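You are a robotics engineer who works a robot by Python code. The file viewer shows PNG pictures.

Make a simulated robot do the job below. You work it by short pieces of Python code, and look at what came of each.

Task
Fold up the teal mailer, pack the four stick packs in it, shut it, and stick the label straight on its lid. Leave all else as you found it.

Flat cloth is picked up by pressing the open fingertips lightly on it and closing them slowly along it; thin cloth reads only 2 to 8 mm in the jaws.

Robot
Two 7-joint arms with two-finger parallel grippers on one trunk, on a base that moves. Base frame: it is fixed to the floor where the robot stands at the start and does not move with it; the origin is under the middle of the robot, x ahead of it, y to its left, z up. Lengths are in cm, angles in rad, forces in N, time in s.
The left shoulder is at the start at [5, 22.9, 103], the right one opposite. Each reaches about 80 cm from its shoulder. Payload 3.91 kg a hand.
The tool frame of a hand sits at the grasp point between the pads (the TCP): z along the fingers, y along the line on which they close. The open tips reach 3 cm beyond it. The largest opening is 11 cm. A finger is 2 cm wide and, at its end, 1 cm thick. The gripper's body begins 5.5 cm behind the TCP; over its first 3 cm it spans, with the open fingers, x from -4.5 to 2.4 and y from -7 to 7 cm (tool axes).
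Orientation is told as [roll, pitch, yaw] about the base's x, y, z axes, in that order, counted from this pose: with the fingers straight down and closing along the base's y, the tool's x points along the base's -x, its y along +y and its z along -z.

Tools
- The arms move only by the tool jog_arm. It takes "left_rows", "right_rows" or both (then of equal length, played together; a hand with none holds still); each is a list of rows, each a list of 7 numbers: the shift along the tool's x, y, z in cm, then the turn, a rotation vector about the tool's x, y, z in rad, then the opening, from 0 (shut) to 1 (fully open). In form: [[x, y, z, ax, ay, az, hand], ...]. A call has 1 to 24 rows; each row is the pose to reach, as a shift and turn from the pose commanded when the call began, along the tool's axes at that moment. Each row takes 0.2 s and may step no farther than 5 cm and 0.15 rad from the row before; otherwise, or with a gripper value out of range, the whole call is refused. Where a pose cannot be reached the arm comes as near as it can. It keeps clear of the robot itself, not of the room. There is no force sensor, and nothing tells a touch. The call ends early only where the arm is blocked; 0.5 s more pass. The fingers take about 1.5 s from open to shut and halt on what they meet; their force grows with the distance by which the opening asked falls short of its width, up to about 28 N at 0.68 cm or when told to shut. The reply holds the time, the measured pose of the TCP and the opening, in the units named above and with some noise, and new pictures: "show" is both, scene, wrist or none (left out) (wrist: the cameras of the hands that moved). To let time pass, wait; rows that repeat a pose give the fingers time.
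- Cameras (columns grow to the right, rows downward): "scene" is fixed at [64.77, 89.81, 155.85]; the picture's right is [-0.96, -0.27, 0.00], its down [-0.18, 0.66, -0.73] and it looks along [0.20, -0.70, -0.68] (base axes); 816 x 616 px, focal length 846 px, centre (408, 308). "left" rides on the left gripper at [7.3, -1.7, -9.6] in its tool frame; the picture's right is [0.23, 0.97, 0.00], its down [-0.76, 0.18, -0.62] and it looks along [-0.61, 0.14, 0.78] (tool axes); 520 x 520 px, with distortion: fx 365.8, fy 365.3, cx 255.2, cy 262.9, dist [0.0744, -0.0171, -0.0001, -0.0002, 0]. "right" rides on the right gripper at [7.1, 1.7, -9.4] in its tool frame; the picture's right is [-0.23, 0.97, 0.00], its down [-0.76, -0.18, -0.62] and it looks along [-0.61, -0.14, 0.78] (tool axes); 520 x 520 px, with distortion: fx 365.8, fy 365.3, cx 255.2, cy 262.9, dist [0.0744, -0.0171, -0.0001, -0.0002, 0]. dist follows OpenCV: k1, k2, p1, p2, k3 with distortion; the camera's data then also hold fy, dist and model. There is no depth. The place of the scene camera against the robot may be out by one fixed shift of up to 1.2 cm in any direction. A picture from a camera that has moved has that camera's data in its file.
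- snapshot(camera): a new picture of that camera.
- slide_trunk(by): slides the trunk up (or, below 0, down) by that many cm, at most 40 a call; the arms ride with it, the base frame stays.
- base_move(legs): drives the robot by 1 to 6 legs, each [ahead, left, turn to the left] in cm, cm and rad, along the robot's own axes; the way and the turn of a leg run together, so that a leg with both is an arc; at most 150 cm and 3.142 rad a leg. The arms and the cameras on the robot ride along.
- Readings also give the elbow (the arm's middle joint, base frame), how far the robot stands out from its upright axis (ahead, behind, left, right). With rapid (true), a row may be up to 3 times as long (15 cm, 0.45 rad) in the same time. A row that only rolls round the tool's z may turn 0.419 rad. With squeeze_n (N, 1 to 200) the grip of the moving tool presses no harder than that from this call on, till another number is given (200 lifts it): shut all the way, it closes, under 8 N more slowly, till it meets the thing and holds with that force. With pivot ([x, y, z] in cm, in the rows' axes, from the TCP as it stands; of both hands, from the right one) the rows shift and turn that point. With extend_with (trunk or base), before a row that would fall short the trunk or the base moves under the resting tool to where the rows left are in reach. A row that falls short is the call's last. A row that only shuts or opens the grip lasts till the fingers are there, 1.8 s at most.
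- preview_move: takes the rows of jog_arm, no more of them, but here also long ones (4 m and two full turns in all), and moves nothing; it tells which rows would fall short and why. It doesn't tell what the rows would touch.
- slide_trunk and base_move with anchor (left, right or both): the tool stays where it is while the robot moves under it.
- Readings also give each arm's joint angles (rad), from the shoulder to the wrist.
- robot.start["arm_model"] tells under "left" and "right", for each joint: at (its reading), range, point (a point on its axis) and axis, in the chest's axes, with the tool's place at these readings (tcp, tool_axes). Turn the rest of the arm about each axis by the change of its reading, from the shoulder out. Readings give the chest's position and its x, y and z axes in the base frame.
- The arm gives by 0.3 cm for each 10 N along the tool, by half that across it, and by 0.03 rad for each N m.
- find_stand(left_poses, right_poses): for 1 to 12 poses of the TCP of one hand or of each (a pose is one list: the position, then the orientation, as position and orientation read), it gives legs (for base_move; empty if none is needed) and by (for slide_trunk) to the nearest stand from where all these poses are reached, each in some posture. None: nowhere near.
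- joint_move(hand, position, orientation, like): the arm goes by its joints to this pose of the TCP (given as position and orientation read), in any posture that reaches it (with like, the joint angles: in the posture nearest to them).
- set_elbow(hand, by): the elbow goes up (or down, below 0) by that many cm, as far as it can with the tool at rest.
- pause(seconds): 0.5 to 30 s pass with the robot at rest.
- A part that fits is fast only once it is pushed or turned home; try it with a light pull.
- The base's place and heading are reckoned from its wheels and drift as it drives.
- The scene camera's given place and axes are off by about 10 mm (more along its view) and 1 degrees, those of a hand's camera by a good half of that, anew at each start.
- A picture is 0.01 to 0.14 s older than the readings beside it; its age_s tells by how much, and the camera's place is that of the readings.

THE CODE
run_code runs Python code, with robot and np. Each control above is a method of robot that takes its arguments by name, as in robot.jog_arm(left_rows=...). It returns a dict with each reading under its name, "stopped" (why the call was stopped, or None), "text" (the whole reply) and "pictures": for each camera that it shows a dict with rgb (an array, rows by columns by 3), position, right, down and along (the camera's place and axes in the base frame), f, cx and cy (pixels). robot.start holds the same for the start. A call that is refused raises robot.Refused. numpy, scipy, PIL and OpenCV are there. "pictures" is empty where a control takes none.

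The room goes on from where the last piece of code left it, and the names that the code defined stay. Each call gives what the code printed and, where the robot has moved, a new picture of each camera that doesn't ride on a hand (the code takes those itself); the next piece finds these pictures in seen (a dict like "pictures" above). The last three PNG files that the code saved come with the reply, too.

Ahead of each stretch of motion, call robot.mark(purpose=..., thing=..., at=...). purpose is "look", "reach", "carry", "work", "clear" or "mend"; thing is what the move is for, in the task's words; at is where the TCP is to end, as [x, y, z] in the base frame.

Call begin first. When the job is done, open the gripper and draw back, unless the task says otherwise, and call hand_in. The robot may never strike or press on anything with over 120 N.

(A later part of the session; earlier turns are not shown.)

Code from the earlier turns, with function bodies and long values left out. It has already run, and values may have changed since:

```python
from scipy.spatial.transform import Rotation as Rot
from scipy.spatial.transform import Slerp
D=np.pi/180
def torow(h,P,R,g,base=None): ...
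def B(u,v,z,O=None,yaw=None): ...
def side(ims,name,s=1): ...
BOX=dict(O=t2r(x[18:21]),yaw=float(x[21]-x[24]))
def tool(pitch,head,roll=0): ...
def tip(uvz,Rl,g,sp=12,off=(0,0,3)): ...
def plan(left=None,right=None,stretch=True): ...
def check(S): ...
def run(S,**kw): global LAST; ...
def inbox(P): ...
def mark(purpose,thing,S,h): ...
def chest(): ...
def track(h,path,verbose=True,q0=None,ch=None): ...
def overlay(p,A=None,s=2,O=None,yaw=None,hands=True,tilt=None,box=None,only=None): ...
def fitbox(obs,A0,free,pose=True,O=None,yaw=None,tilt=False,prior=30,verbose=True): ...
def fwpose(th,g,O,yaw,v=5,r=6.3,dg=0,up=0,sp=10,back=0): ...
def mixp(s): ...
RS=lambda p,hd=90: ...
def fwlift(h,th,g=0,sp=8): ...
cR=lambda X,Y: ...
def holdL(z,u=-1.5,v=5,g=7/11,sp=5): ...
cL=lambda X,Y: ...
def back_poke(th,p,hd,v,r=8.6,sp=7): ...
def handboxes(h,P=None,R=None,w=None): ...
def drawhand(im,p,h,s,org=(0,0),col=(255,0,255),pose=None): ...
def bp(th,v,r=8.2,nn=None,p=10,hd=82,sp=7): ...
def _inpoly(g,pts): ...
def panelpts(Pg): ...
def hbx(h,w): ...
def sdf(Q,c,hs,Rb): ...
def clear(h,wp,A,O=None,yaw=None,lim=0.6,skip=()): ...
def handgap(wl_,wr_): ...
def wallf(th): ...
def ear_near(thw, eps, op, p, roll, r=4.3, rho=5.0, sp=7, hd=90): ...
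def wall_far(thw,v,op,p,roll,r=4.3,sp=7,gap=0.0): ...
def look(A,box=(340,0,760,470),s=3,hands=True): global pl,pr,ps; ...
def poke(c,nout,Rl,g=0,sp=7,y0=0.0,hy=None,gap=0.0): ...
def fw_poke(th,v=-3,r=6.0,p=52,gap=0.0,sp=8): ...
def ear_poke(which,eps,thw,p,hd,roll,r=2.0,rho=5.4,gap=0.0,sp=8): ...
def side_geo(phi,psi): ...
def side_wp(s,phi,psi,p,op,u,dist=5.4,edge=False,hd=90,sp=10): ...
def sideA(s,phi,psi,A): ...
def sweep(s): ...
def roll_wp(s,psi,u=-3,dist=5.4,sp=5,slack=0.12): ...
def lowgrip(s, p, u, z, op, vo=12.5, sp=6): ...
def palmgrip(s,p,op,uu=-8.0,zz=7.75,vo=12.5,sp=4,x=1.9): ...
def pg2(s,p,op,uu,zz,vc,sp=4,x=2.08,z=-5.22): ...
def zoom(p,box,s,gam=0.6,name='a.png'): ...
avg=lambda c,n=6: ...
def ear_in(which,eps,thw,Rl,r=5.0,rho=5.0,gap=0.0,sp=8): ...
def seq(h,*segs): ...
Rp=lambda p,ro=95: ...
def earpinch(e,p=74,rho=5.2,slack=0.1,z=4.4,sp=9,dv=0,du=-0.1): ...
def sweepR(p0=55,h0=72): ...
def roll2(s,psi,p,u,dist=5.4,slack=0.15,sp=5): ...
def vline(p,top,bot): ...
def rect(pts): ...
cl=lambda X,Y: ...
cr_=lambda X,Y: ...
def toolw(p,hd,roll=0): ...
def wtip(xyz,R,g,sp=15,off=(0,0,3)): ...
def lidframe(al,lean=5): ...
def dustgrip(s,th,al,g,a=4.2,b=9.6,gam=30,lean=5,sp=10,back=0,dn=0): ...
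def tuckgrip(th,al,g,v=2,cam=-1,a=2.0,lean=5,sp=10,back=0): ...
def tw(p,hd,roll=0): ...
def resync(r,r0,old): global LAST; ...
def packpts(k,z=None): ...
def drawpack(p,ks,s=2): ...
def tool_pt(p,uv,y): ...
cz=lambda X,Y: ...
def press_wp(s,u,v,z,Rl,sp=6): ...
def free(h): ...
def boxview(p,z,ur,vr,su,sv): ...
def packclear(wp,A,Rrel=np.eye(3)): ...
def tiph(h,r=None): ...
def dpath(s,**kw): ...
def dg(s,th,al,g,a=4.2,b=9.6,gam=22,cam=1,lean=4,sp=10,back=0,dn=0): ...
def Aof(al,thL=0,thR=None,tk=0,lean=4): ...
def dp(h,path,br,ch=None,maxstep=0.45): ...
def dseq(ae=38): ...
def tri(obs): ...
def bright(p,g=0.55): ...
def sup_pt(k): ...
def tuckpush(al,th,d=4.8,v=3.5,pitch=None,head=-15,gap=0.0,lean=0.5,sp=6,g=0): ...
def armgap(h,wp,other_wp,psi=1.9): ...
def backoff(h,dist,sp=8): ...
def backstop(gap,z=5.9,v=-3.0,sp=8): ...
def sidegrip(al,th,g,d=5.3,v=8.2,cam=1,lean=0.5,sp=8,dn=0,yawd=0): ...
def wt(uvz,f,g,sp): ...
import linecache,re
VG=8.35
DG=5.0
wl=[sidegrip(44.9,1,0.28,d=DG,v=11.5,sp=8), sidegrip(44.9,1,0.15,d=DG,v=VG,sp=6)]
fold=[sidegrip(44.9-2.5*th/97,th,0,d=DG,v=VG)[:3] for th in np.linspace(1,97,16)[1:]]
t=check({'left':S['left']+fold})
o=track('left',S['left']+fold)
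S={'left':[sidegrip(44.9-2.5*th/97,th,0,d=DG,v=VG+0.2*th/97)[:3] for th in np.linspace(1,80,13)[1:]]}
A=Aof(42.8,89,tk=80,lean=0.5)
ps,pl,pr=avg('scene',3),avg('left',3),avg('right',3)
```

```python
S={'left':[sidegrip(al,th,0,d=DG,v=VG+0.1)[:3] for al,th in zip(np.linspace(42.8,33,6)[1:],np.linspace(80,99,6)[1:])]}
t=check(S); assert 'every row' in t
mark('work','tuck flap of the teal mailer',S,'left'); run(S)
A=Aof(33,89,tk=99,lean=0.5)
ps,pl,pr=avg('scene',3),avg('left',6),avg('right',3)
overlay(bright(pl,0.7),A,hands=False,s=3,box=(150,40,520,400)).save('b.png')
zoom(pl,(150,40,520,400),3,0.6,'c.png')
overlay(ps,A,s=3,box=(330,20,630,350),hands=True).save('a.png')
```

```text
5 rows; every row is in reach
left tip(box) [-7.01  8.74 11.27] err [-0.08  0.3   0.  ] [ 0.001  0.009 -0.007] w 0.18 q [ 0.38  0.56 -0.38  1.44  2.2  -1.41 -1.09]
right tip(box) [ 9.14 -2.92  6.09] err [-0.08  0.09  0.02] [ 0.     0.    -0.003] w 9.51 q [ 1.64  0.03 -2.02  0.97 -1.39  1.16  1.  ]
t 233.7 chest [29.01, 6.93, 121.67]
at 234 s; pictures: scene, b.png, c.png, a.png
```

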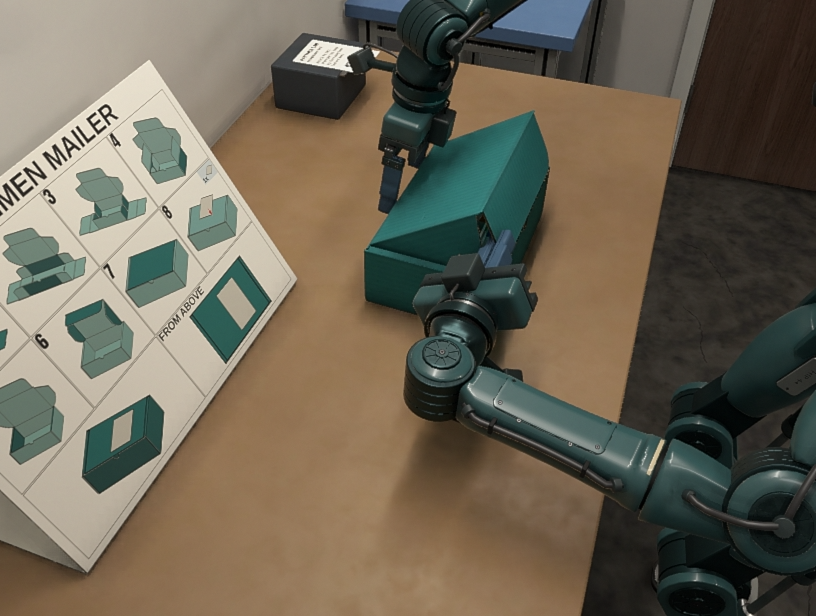

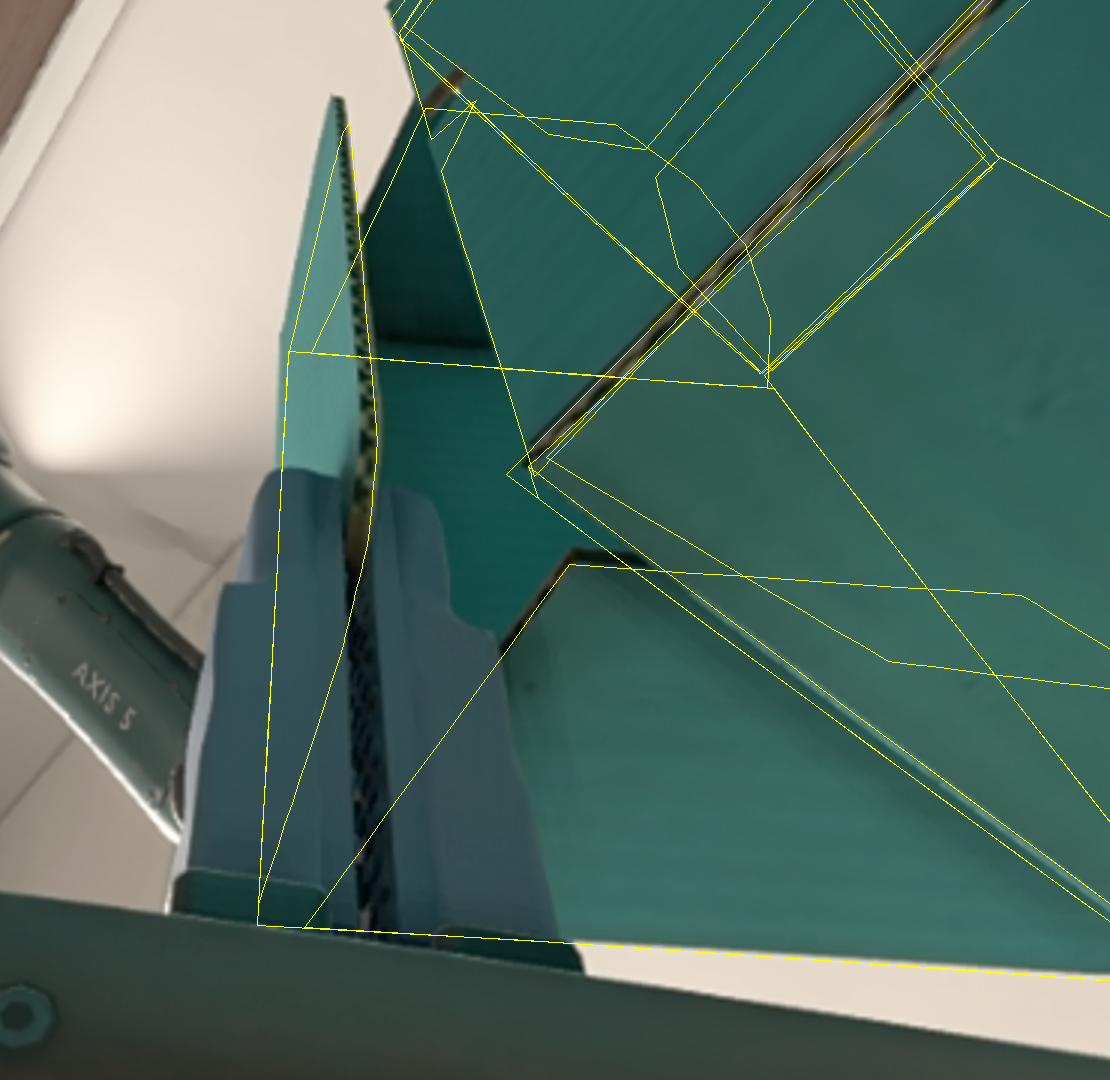

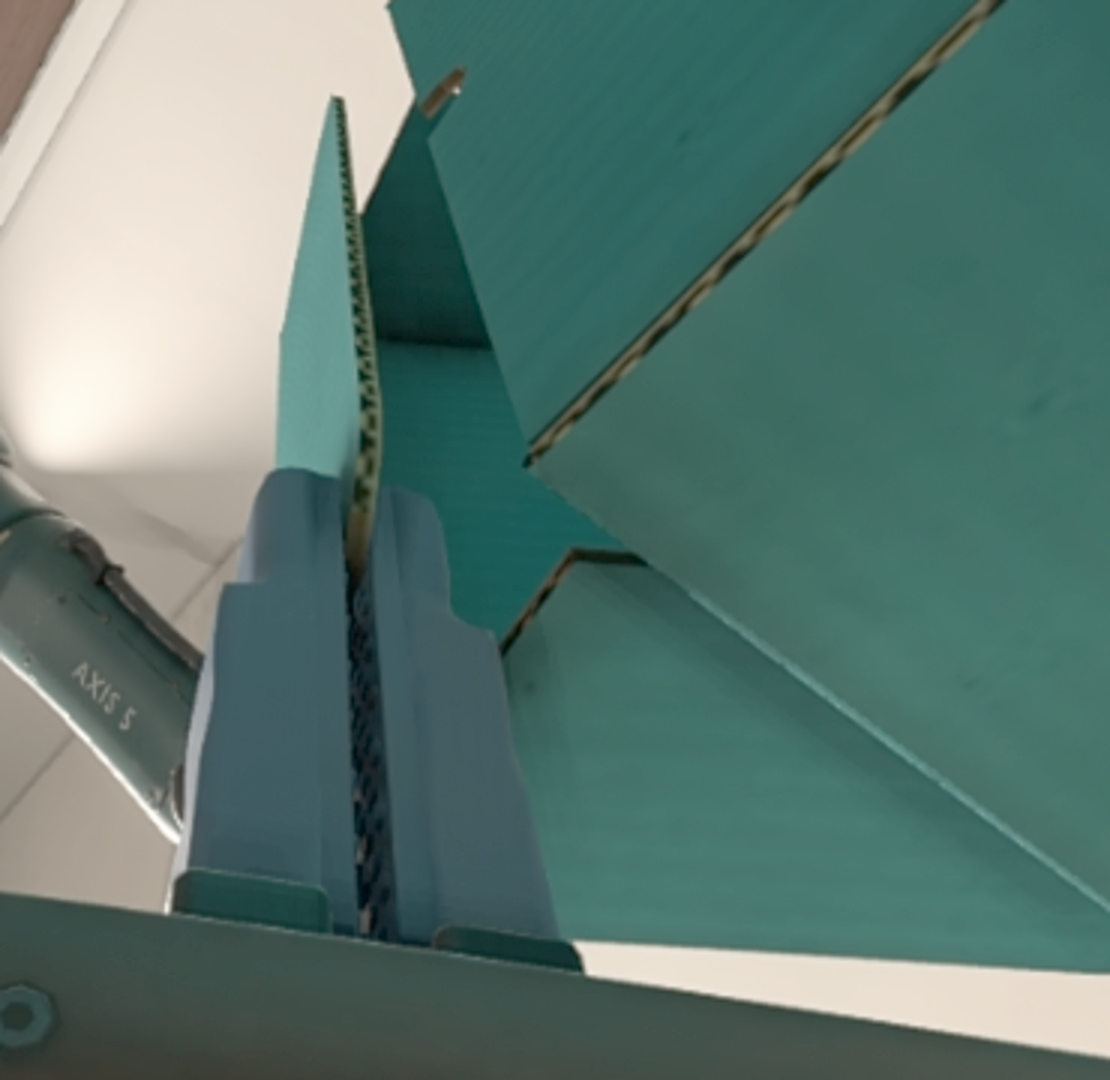

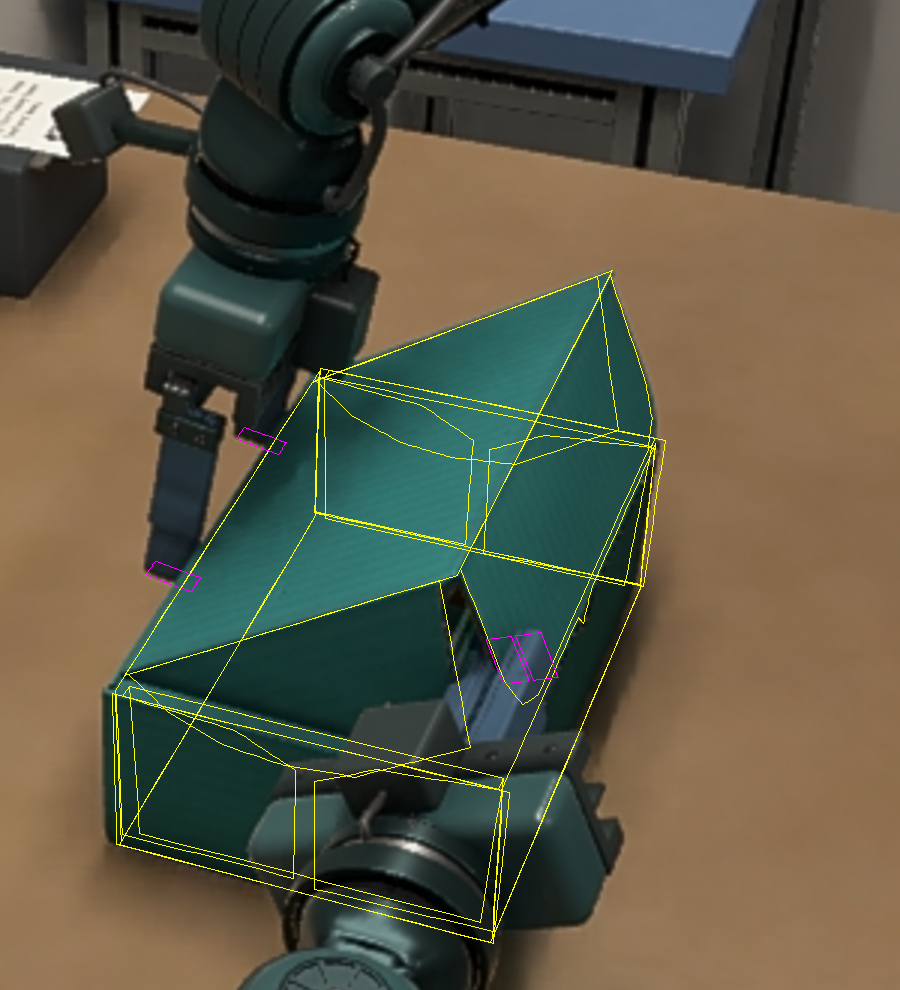

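```python
wl=[sidegrip(36,91,0,d=DG,v=VG+0.1,sp=5), sidegrip(40,83,0.02,d=DG,v=VG+0.1,sp=5), sidegrip(43,74,0.19,d=DG,v=VG+0.1,sp=4)+(0.6,)]
S=plan(left=wl); t=check(S); assert 'every row' in t
mark('clear','tuck flap of the teal mailer',S,'left'); run(S)
A=Aof(43,89,tk=74,lean=0.5)
ps,pl,pr=avg('scene',3),avg('left',4),avg('right',3)
side([overlay(bright(pl,0.75),A,hands=False),overlay(pr,A,hands=False)],'b.png',0.9)
overlay(ps,A,s=3,box=(330,20,630,350),hands=True).save('a.png')
```

```text
6 rows; every row is in reach
left tip(box) [-7.75  8.62 15.47] err [-0.2   0.18  0.14] [ 0.     0.003 -0.004] w 2.09 q [ 0.42  0.69 -0.46  1.56  2.32 -1.3  -0.43]
right tip(box) [ 9.17 -2.93  6.1 ] err [-0.06  0.08  0.03] [-0.    -0.002 -0.005] w 9.5 q [ 1.64  0.03 -2.02  0.97 -1.39  1.16  1.  ]
t 235.2 chest [29.02, 6.93, 121.68]
at 235 s; pictures: scene, b.png, a.png
```

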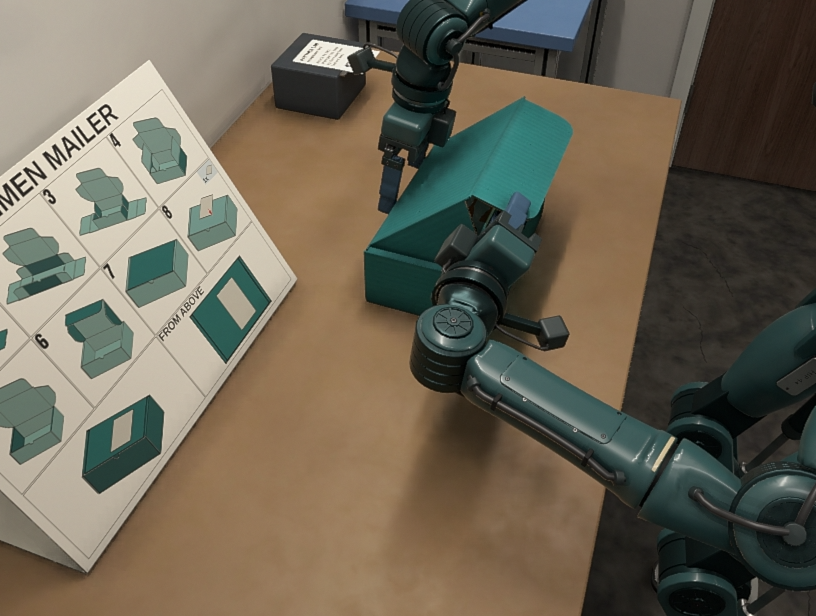

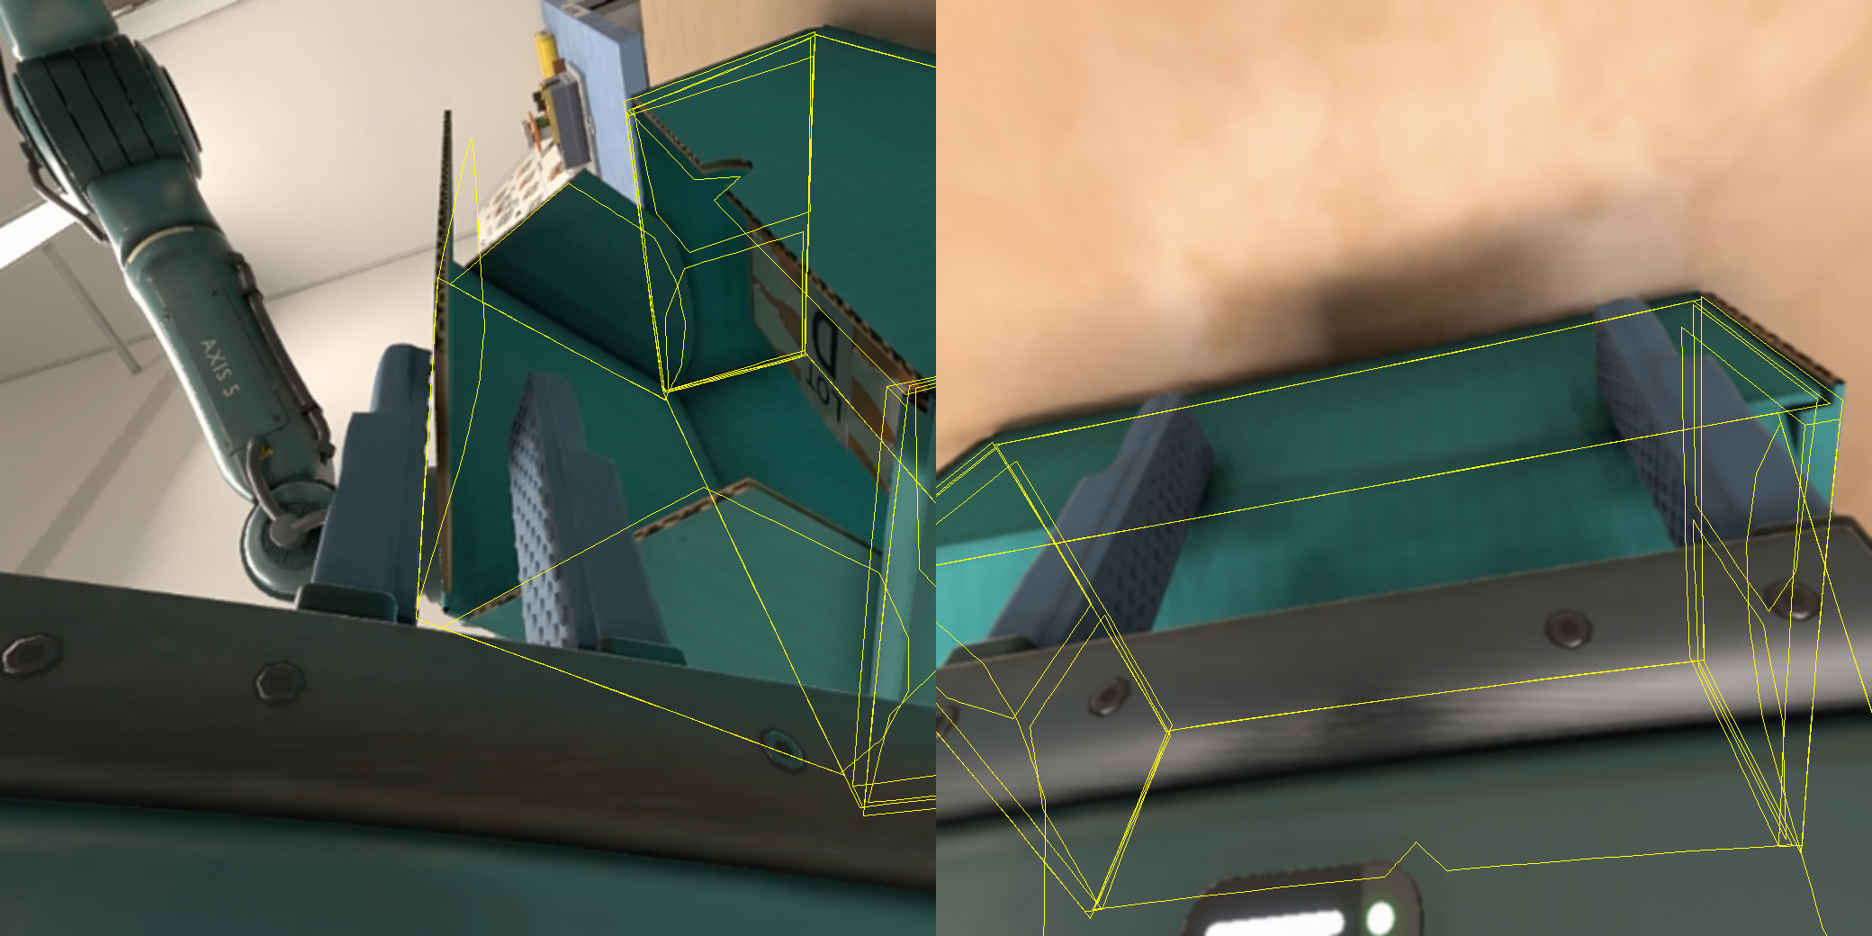

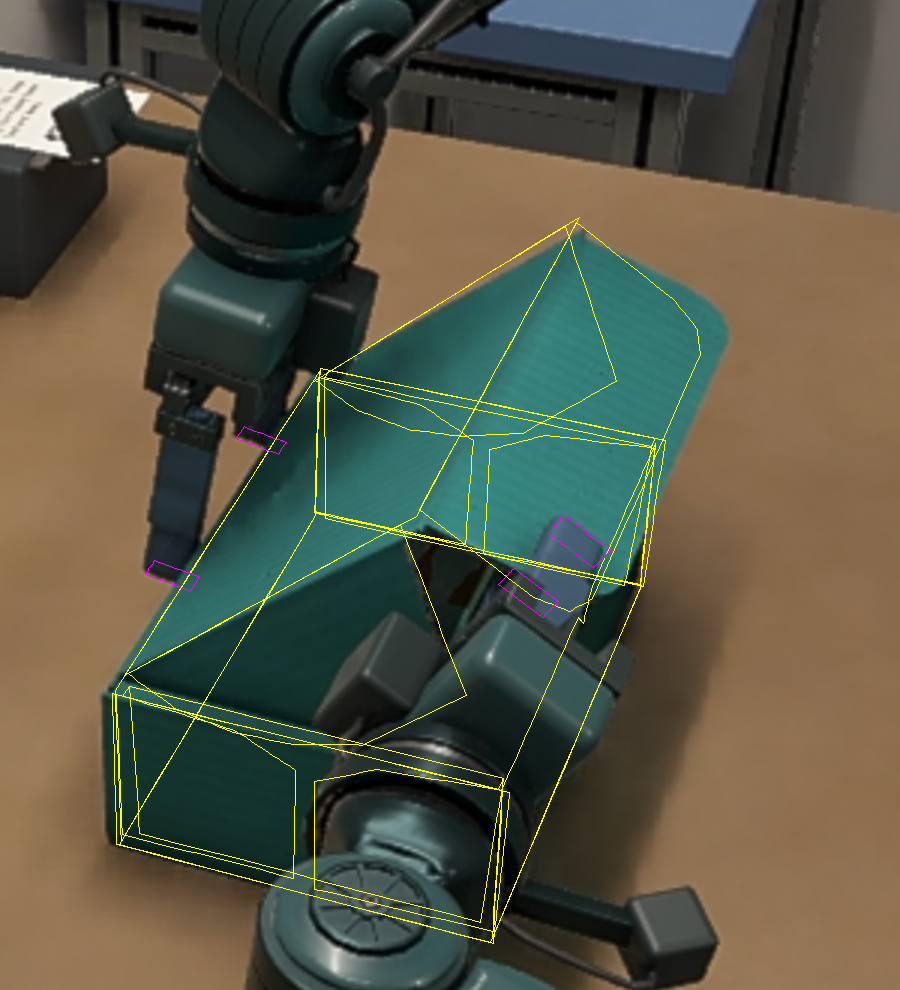

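```python
out1=sidegrip(42,66,0.22,d=DG,v=11.8,sp=6)
BOX['O']=B(0.15,0.1,0); BOX['yaw']=-0.081
def tp2(al,th,d=5.0,v=4.5,head=-48,gap=0.0,lean=0.3,sp=5,g=0):
    H,sh,xh=lidframe(al,lean); dd=sh*np.cos(th*D)+xh*np.sin(th*D); no=sh*np.sin(th*D)-xh*np.cos(th*D)
    npit=90+al-th; p=np.interp(npit,[9,33,85],[17,21,30]); roll=np.interp(npit,[9,33,85],[-12,-3,0])
    Rl=tool(p,head,roll); k=Rl.T@(-no); h_=np.hypot(k[1],k[2]); c0=np.array([0.97,0.65+0.35*k[1]/h_,2.72+0.35*k[2]/h_])
    C=H+15.05*sh+d*dd+(0.14+gap)*no+np.array([0,v,0])
    tp2.k=k
    return tip(C,Rl,g,sp,off=c0)
TP=[(43,48,5.4),(40,60,5.3),(37,75,5.2),(34,90,5.1),(31,101,5.0),(28.5,107,4.9),(25,106,4.9),(22.5,103.5,4.9)]
for p_ in TP:
    w=tp2(*p_); print(p_,tp2.k.round(2),inbox(w[0]+3*w[1][:,2]).round(1),clear('left',w,Aof(p_[0],89,tk=p_[1],lean=0.3),lim=1.0))
pre=tp2(43,48,5.4,gap=1.3,sp=8)
sl=Slerp([0,1],Rot.from_matrix([out1[1],pre[1]])); print(np.linalg.norm(Rot.from_matrix(out1[1].T@pre[1]).as_rotvec())/D)
wl=[out1, wtip(B(-9.0,13.0,19.0),sl(0.3).as_matrix(),0.12,8), wtip(B(-9.6,11.0,21.2),sl(0.6).as_matrix(),0,8), pre]
S=plan(left=wl); t=check(S); o=track('left',S['left']+[tp2(*p_) for p_ in TP]); print([round(float(x_[2]),2) for x_ in o])
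for al,th in ((40,55),(44,46)):
    for i,w in enumerate(S['left']):
        c_=clear('left',w,Aof(al,89,tk=th,lean=0.3),lim=0.9)
        if c_: print(al,i,c_)
print(robot.preview_move(left_rows=[torow('left',*w[:3]) for w in wl+[tp2(*p_) for p_ in TP]])['text'][:300])
```

```text
(43, 48, 5.4) [0.83 0.06 0.55] [-8.9  3.7 18.4] tip-/Tk -0.1, tip+/Tk -0.2
(40, 60, 5.3) [0.72 0.27 0.64] [-9.1  3.7 16.5] tip-/Tk -0.0, tip+/Tk -0.2
(37, 75, 5.2) [0.53 0.48 0.7 ] [-8.8  3.7 14.5] tip-/Tk 0.2, tip+/Tk -0.1
(34, 90, 5.1) [0.29 0.63 0.72] [-8.1  3.7 12.8] tip-/Tk 0.3, tip+/Tk -0.2
(31, 101, 5.0) [0.02 0.71 0.71] [-7.3  3.7 11.8] tip-/Tk 0.5, tip+/Tk -0.2
(28.5, 107, 4.9) [-0.15  0.71  0.69] [-6.9  3.8 11.1] tip-/Tk 0.2, tip+/Tk -0.3, fin+/Tk 1.0
(25, 106, 4.9) [-0.2   0.71  0.68] [-7.1  3.8 10.3] tip-/Tk 0.1, tip+/Tk -0.4, fin+/Tk 0.9
(22.5, 103.5, 4.9) [-0.2   0.71  0.68] [-7.3  3.8  9.7] tip-/F 0.9, tip+/F 0.8, tip-/Tk 0.1, tip+/Tk -0.4, fin+/Tk 0.9
72.29325483637626
14 rows; every row is in reach
left min margin 0.12 at row 14/22 [ 0.45  0.76 -0.5   2.39  0.96 -1.1   0.14] max step 0.18 end [ 0.08  0.73 -0.52  2.15  1.   -0.52 -0.12] psi 0.9
[0.55, 0.54, 0.54, 0.61, 0.69, 0.7, 0.59, 0.49, 0.4, 0.33, 0.27, 0.21, 0.17, 0.12, 0.14, 0.15, 0.19, 0.25, 0.31, 0.34, 0.36, 0.36]
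40 0 tip-/Tk -0.3
40 1 tip-/Tk 0.1
44 0 tip-/Tk 0.3
44 1 tip-/Tk 0.1
44 12 tip-/Tk 0.8, tip+/Tk 0.7
44 13 tip-/Tk 0.6, tip+/Tk 0.6
every row is in reach
at 235 s; pictures: scene
```

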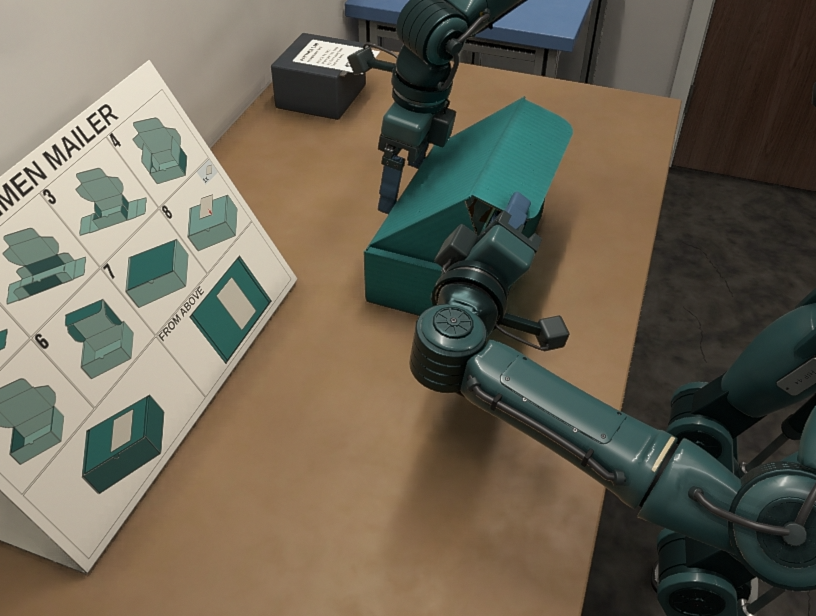

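```python
def tp2(al,th,d=5.0,v=4.5,head=-48,gap=0.0,lean=0.3,sp=5,g=0):
    H,sh,xh=lidframe(al,lean); dd=sh*np.cos(th*D)+xh*np.sin(th*D); no=sh*np.sin(th*D)-xh*np.cos(th*D)
    npit=90+al-th; p=np.interp(npit,[9,33,85],[17,21,30]); roll=np.interp(npit,[9,33,85],[12,3,-8])
    Rl=tool(p,head,roll); k=Rl.T@(-no); h_=np.hypot(k[1],k[2]); c0=np.array([0.97,0.65+0.35*k[1]/h_,2.72+0.35*k[2]/h_])
    C=H+15.05*sh+d*dd+(0.14+gap)*no+np.array([0,v,0])
    tp2.k=k
    return tip(C,Rl,g,sp,off=c0)
for p_ in TP:
    w=tp2(*p_); print(p_,tp2.k.round(2),inbox(w[0]+3*w[1][:,2]).round(1),clear('left',w,Aof(p_[0],89,tk=p_[1],lean=0.3),lim=1.0))
pre=tp2(43.5,47,5.4,gap=1.2,sp=8); sl=Slerp([0,1],Rot.from_matrix([out1[1],pre[1]]))
wl=[out1, wtip(B(-9.0,13.0,19.0),sl(0.3).as_matrix(),0.12,8), wtip(B(-9.6,11.0,21.4),sl(0.6).as_matrix(),0,8), pre]
S=plan(left=wl); t=check(S); assert 'every row' in t
print(robot.preview_move(left_rows=[torow('left',*w[:3]) for w in wl+[tp2(*p_) for p_ in TP]])['text'][:300])
mark('reach','tuck flap of the teal mailer',S,'left'); run(S)
A=Aof(43,89,tk=48,lean=0.3)
ps,pl,pr=avg('scene',3),avg('left',4),avg('right',3)
side([overlay(bright(pl,0.75),A,hands=False),overlay(pr,A,hands=False)],'b.png',0.9)
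overlay(ps,A,s=3,box=(330,20,630,350),hands=True).save('a.png')
```

```text
(43, 48, 5.4) [0.82 0.18 0.55] [-8.8  3.7 18.5] tip-/Tk -0.1, tip+/Tk -0.2
(40, 60, 5.3) [0.7  0.31 0.64] [-9.1  3.7 16.6] tip-/Tk 0.0, tip+/Tk -0.2
(37, 75, 5.2) [0.54 0.47 0.7 ] [-8.8  3.7 14.5] tip-/Tk 0.2, tip+/Tk -0.1
(34, 90, 5.1) [0.35 0.6  0.72] [-8.2  3.6 12.8] tip-/Tk 0.3, tip+/Tk -0.2
(31, 101, 5.0) [0.22 0.68 0.71] [-7.6  3.6 11.5] tip-/Tk 0.4, tip+/Tk -0.2
(28.5, 107, 4.9) [0.13 0.72 0.69] [-7.2  3.6 10.8] tip-/Tk 0.5, tip+/Tk -0.2
(25, 106, 4.9) [0.11 0.73 0.68] [-7.4  3.6  9.9] tip-/Tk 0.5, tip+/Tk -0.2
(22.5, 103.5, 4.9) [0.11 0.73 0.68] [-7.7  3.6  9.3] tip-/F 0.5, tip+/F 0.5, tip-/Tk 0.5, tip+/Tk -0.2
14 rows; every row is in reach
every row is in reach
left tip(box) [-8.92  3.78 20.17] err [-0.13  0.07  0.21] [ 0.     0.001 -0.004] w 0.04 q [ 0.59  0.9  -0.66  2.4   0.97 -0.97  0.39]
right tip(box) [ 9.02 -2.93  6.09] err [-0.08  0.1   0.02] [ 0.     0.    -0.003] w 9.51 q [ 1.64  0.03 -2.02  0.97 -1.39  1.16  1.  ]
t 238.4 chest [29.02, 6.93, 121.67]
at 238 s; pictures: scene, b.png, a.png
```

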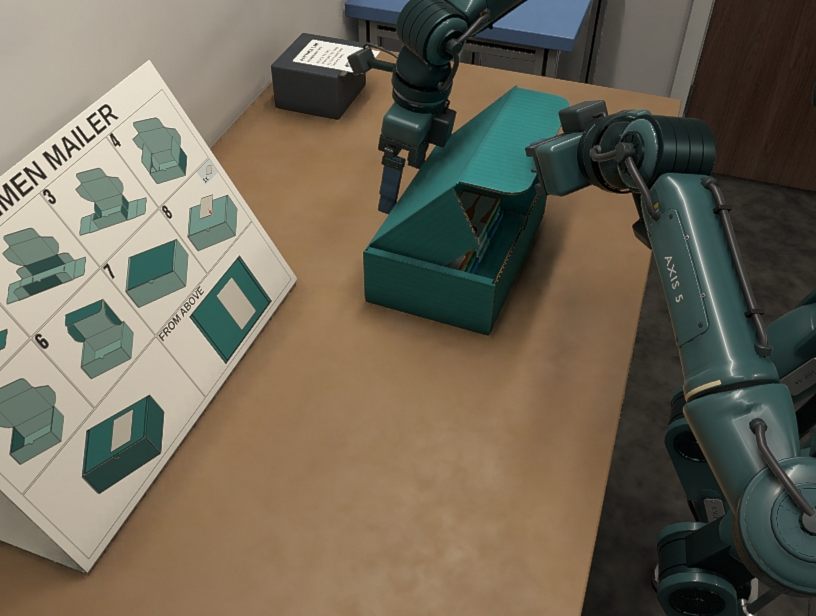

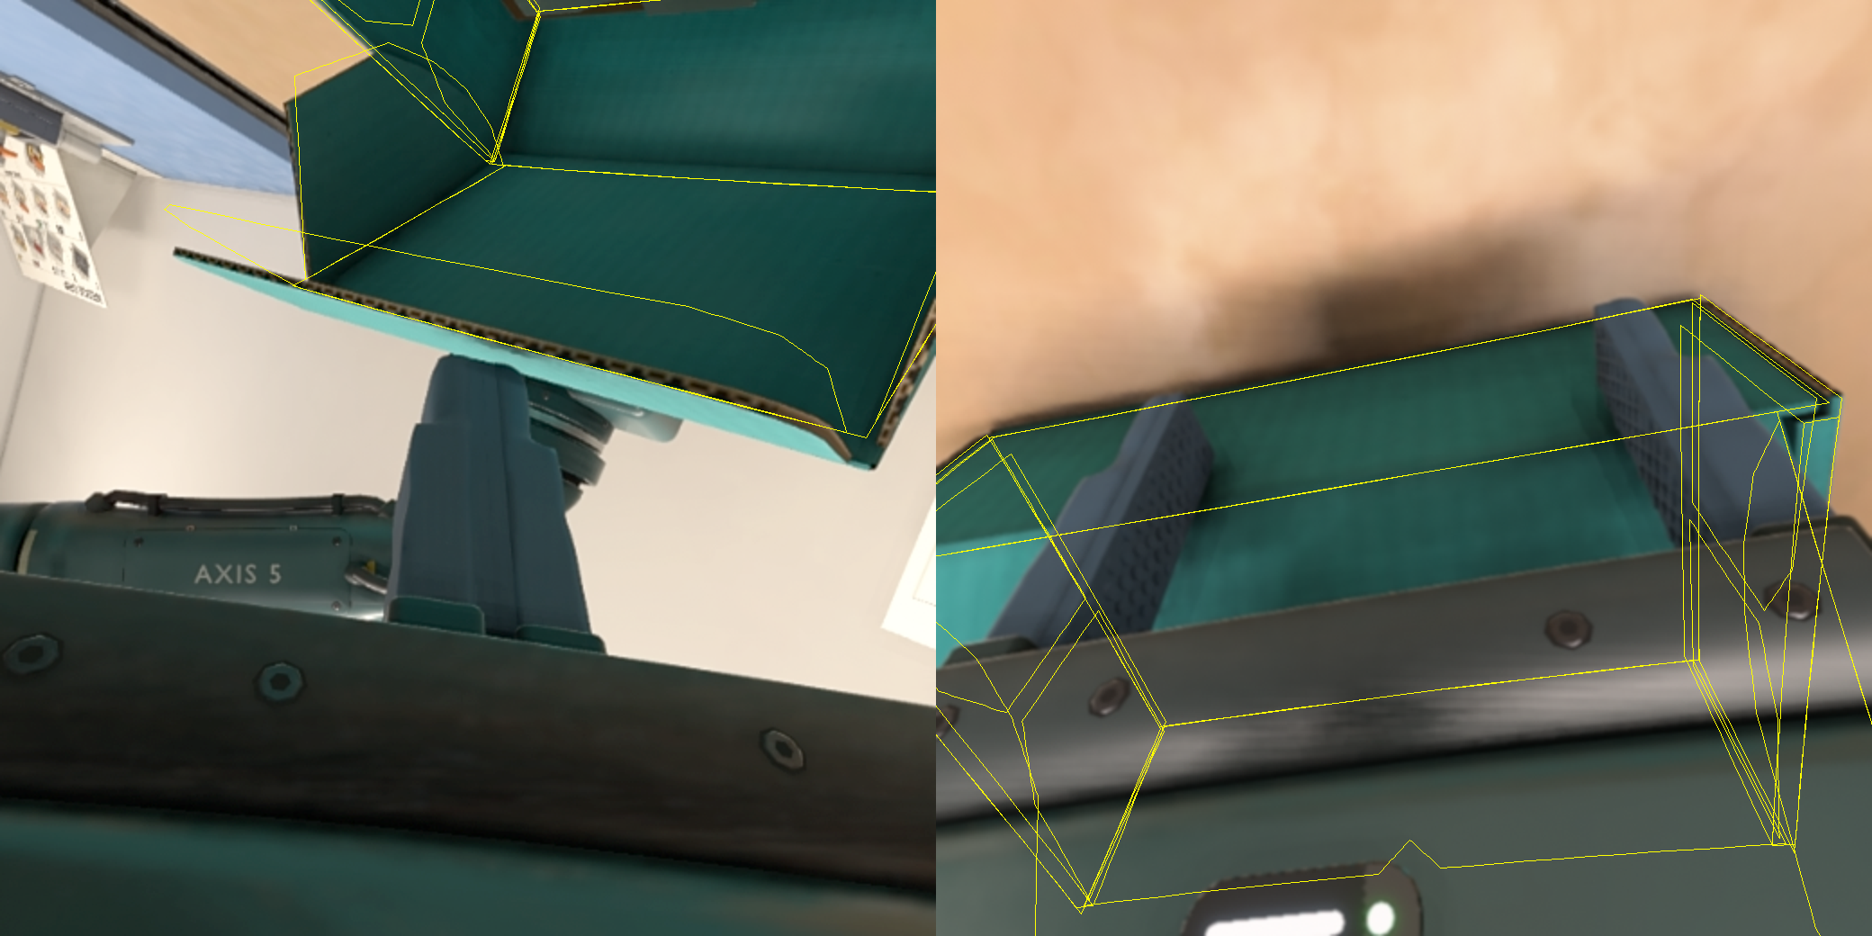

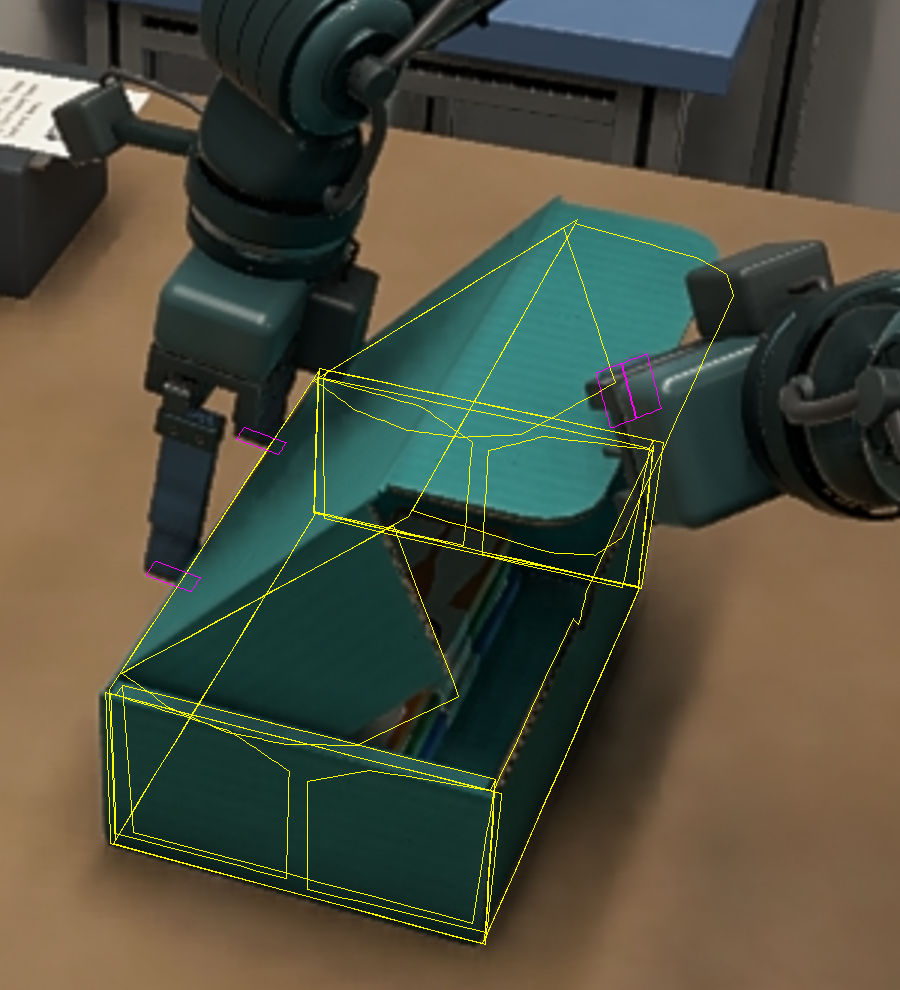

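```python
wl=[tp2(48,48,5.35,gap=0.25,sp=4), tp2(46,51,5.3), tp2(41,62,5.25), tp2(37,76,5.15), tp2(33.5,92,5.05)]
S=plan(left=wl); t=check(S); assert 'every row' in t
mark('work','tuck flap of the teal mailer',S,'left'); run(S)
A=Aof(33.5,89,tk=92,lean=0.3)
ps,pl,pr=avg('scene',3),avg('left',4),avg('right',3)
side([overlay(bright(pl,0.75),A,hands=False),overlay(pr,A,hands=False)],'b.png',0.9)
overlay(ps,A,s=3,box=(330,20,630,350),hands=True).save('a.png')
```

```text
10 rows; every row is in reach
left tip(box) [-8.37  3.72 12.51] err [-0.31  0.13 -0.06] [-0.003 -0.    -0.003] w 0.04 q [ 0.34  0.94 -0.76  2.26  0.77 -0.5   0.08]
right tip(box) [ 9.04 -2.95  6.11] err [-0.07  0.08  0.04] [-0.    -0.002 -0.005] w 9.51 q [ 1.64  0.03 -2.02  0.97 -1.39  1.16  1.  ]
t 240.8 chest [28.99, 6.93, 121.67]
at 241 s; pictures: scene, b.png, a.png
```

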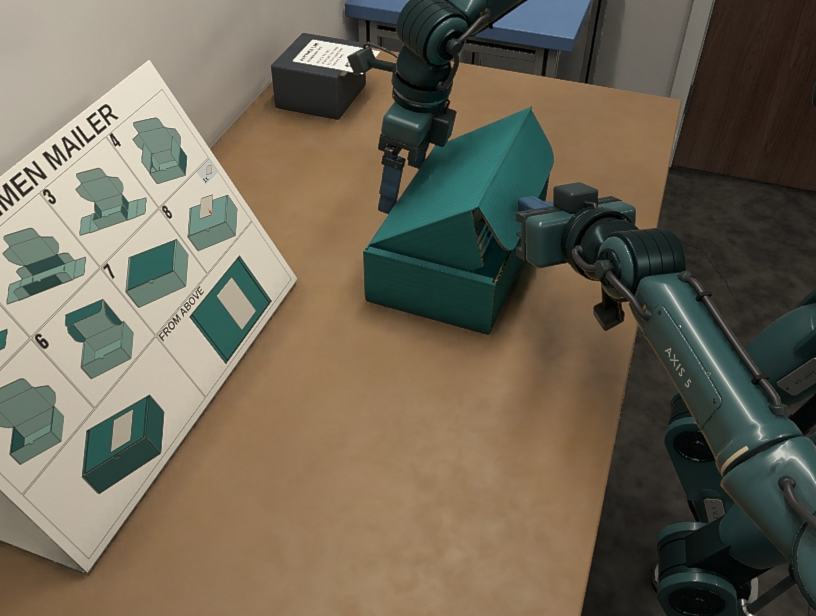

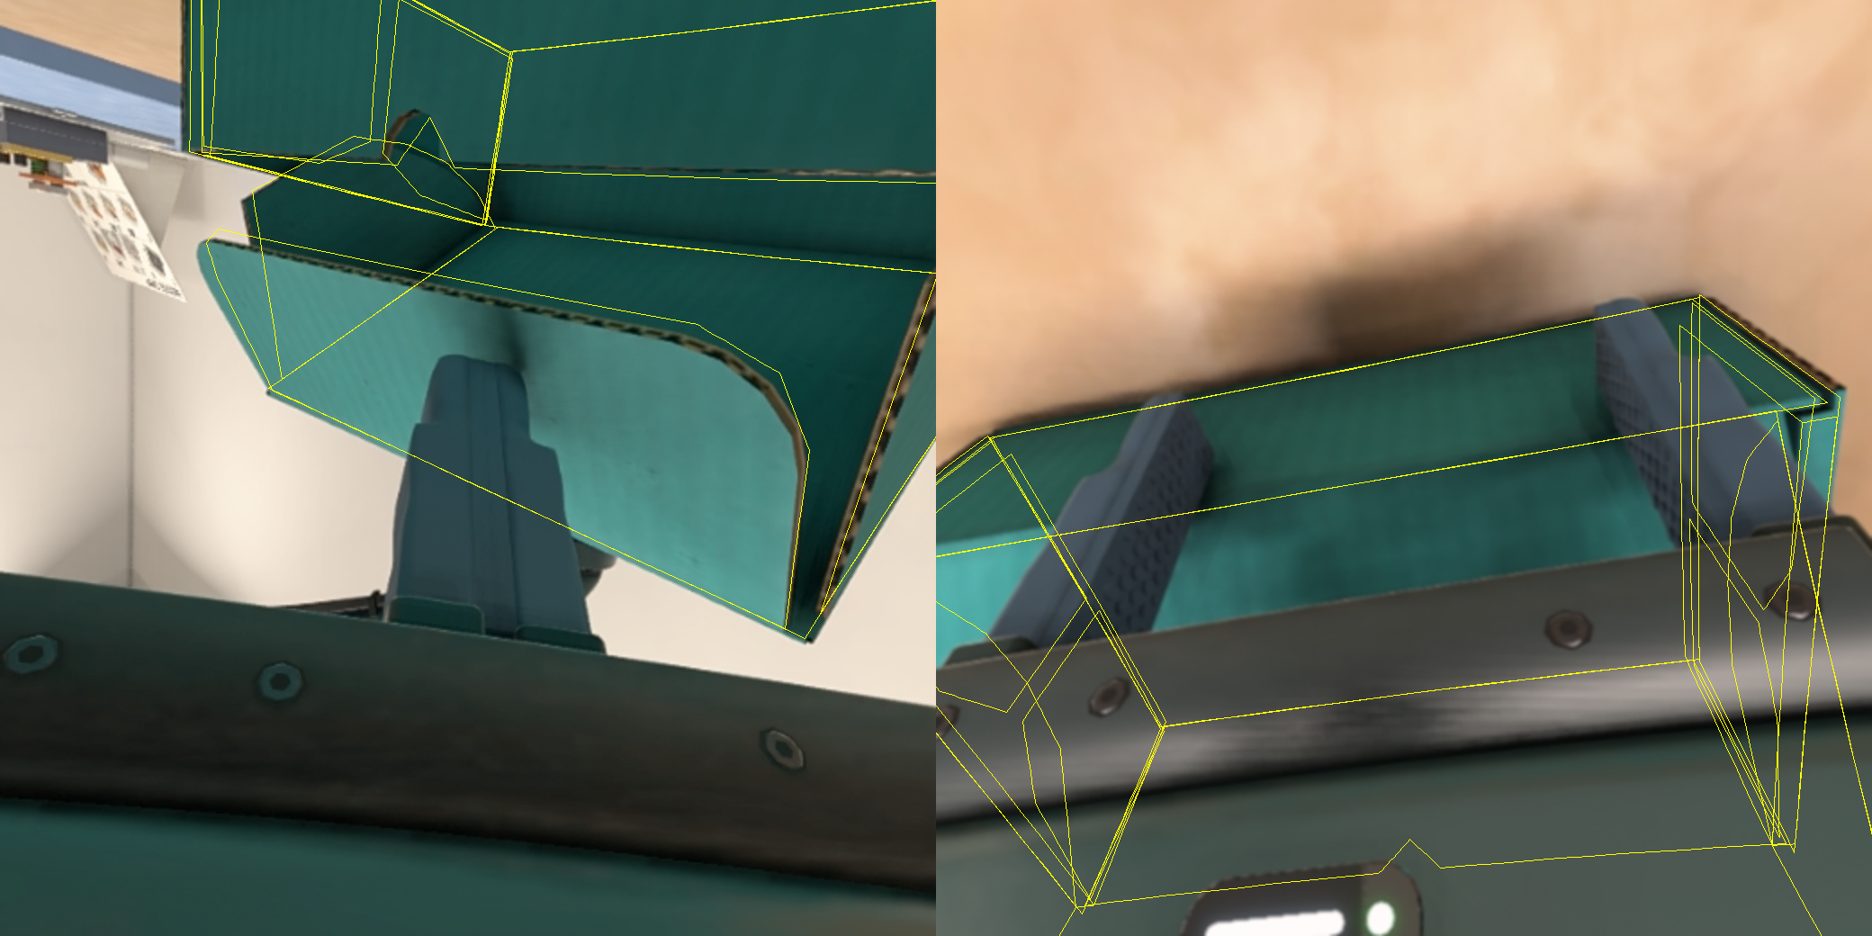

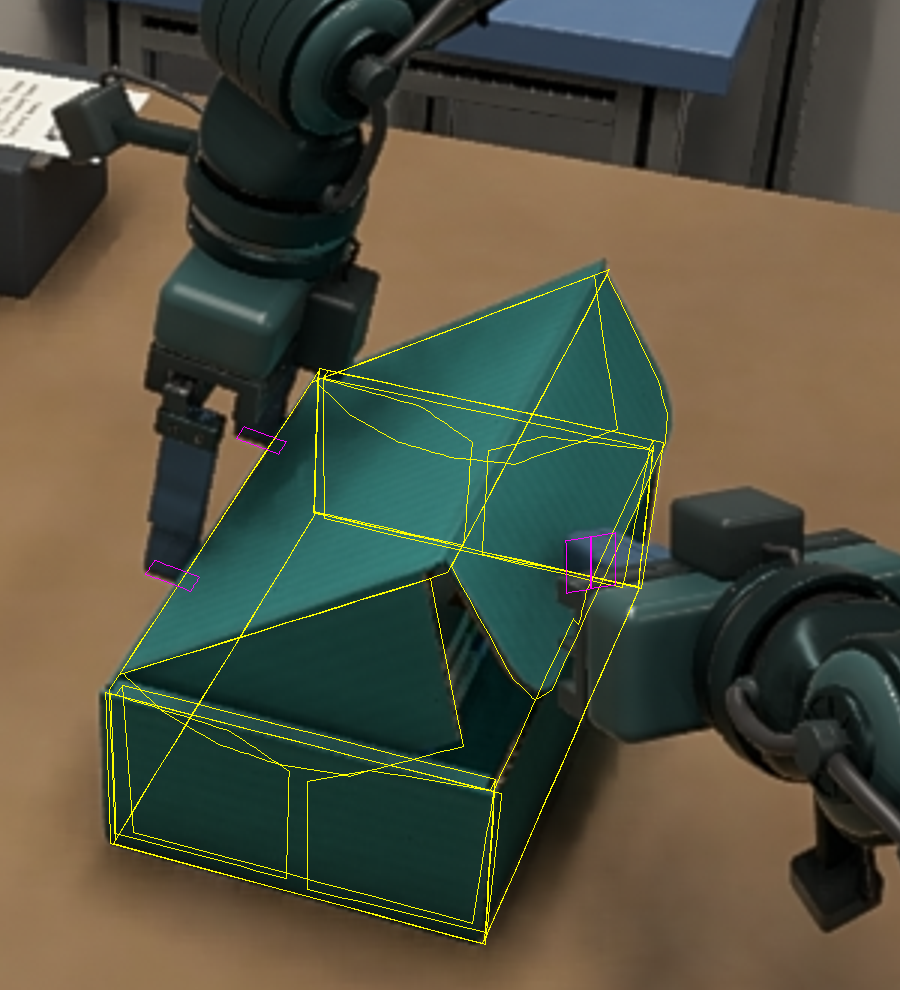

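```python
wl=[tp2(31,104,5.05,sp=4), tp2(28,112,5.05,sp=4)]
S=plan(left=wl); t=check(S); assert 'every row' in t
mark('work','tuck flap of the teal mailer',S,'left'); run(S)
A=Aof(29,89,tk=110,lean=0.3)
ps,pl,pr=avg('scene',3),avg('left',4),avg('right',3)
side([overlay(bright(pl,0.75),A,hands=False),overlay(pr,A,hands=False)],'b.png',0.9)
overlay(ps,A,s=4,box=(350,80,600,340),hands=True).save('a.png'); zoom(ps,(440,120,580,320),6,0.6,'c.png')
```

```text
4 rows; every row is in reach
left tip(box) [-7.22  3.73 10.42] err [-0.35  0.2   0.  ] [-0.004 -0.001 -0.003] w 0.04 q [ 0.35  0.94 -0.85  2.16  0.74 -0.32 -0.09]
right tip(box) [ 8.99 -3.03  6.05] err [-0.12 -0.   -0.02] [ 0.001 -0.001 -0.007] w 9.5 q [ 1.64  0.03 -2.02  0.97 -1.39  1.16  1.  ]
t 242.1 chest [28.99, 6.93, 121.67]
at 242 s; pictures: scene, b.png, a.png, c.png
```

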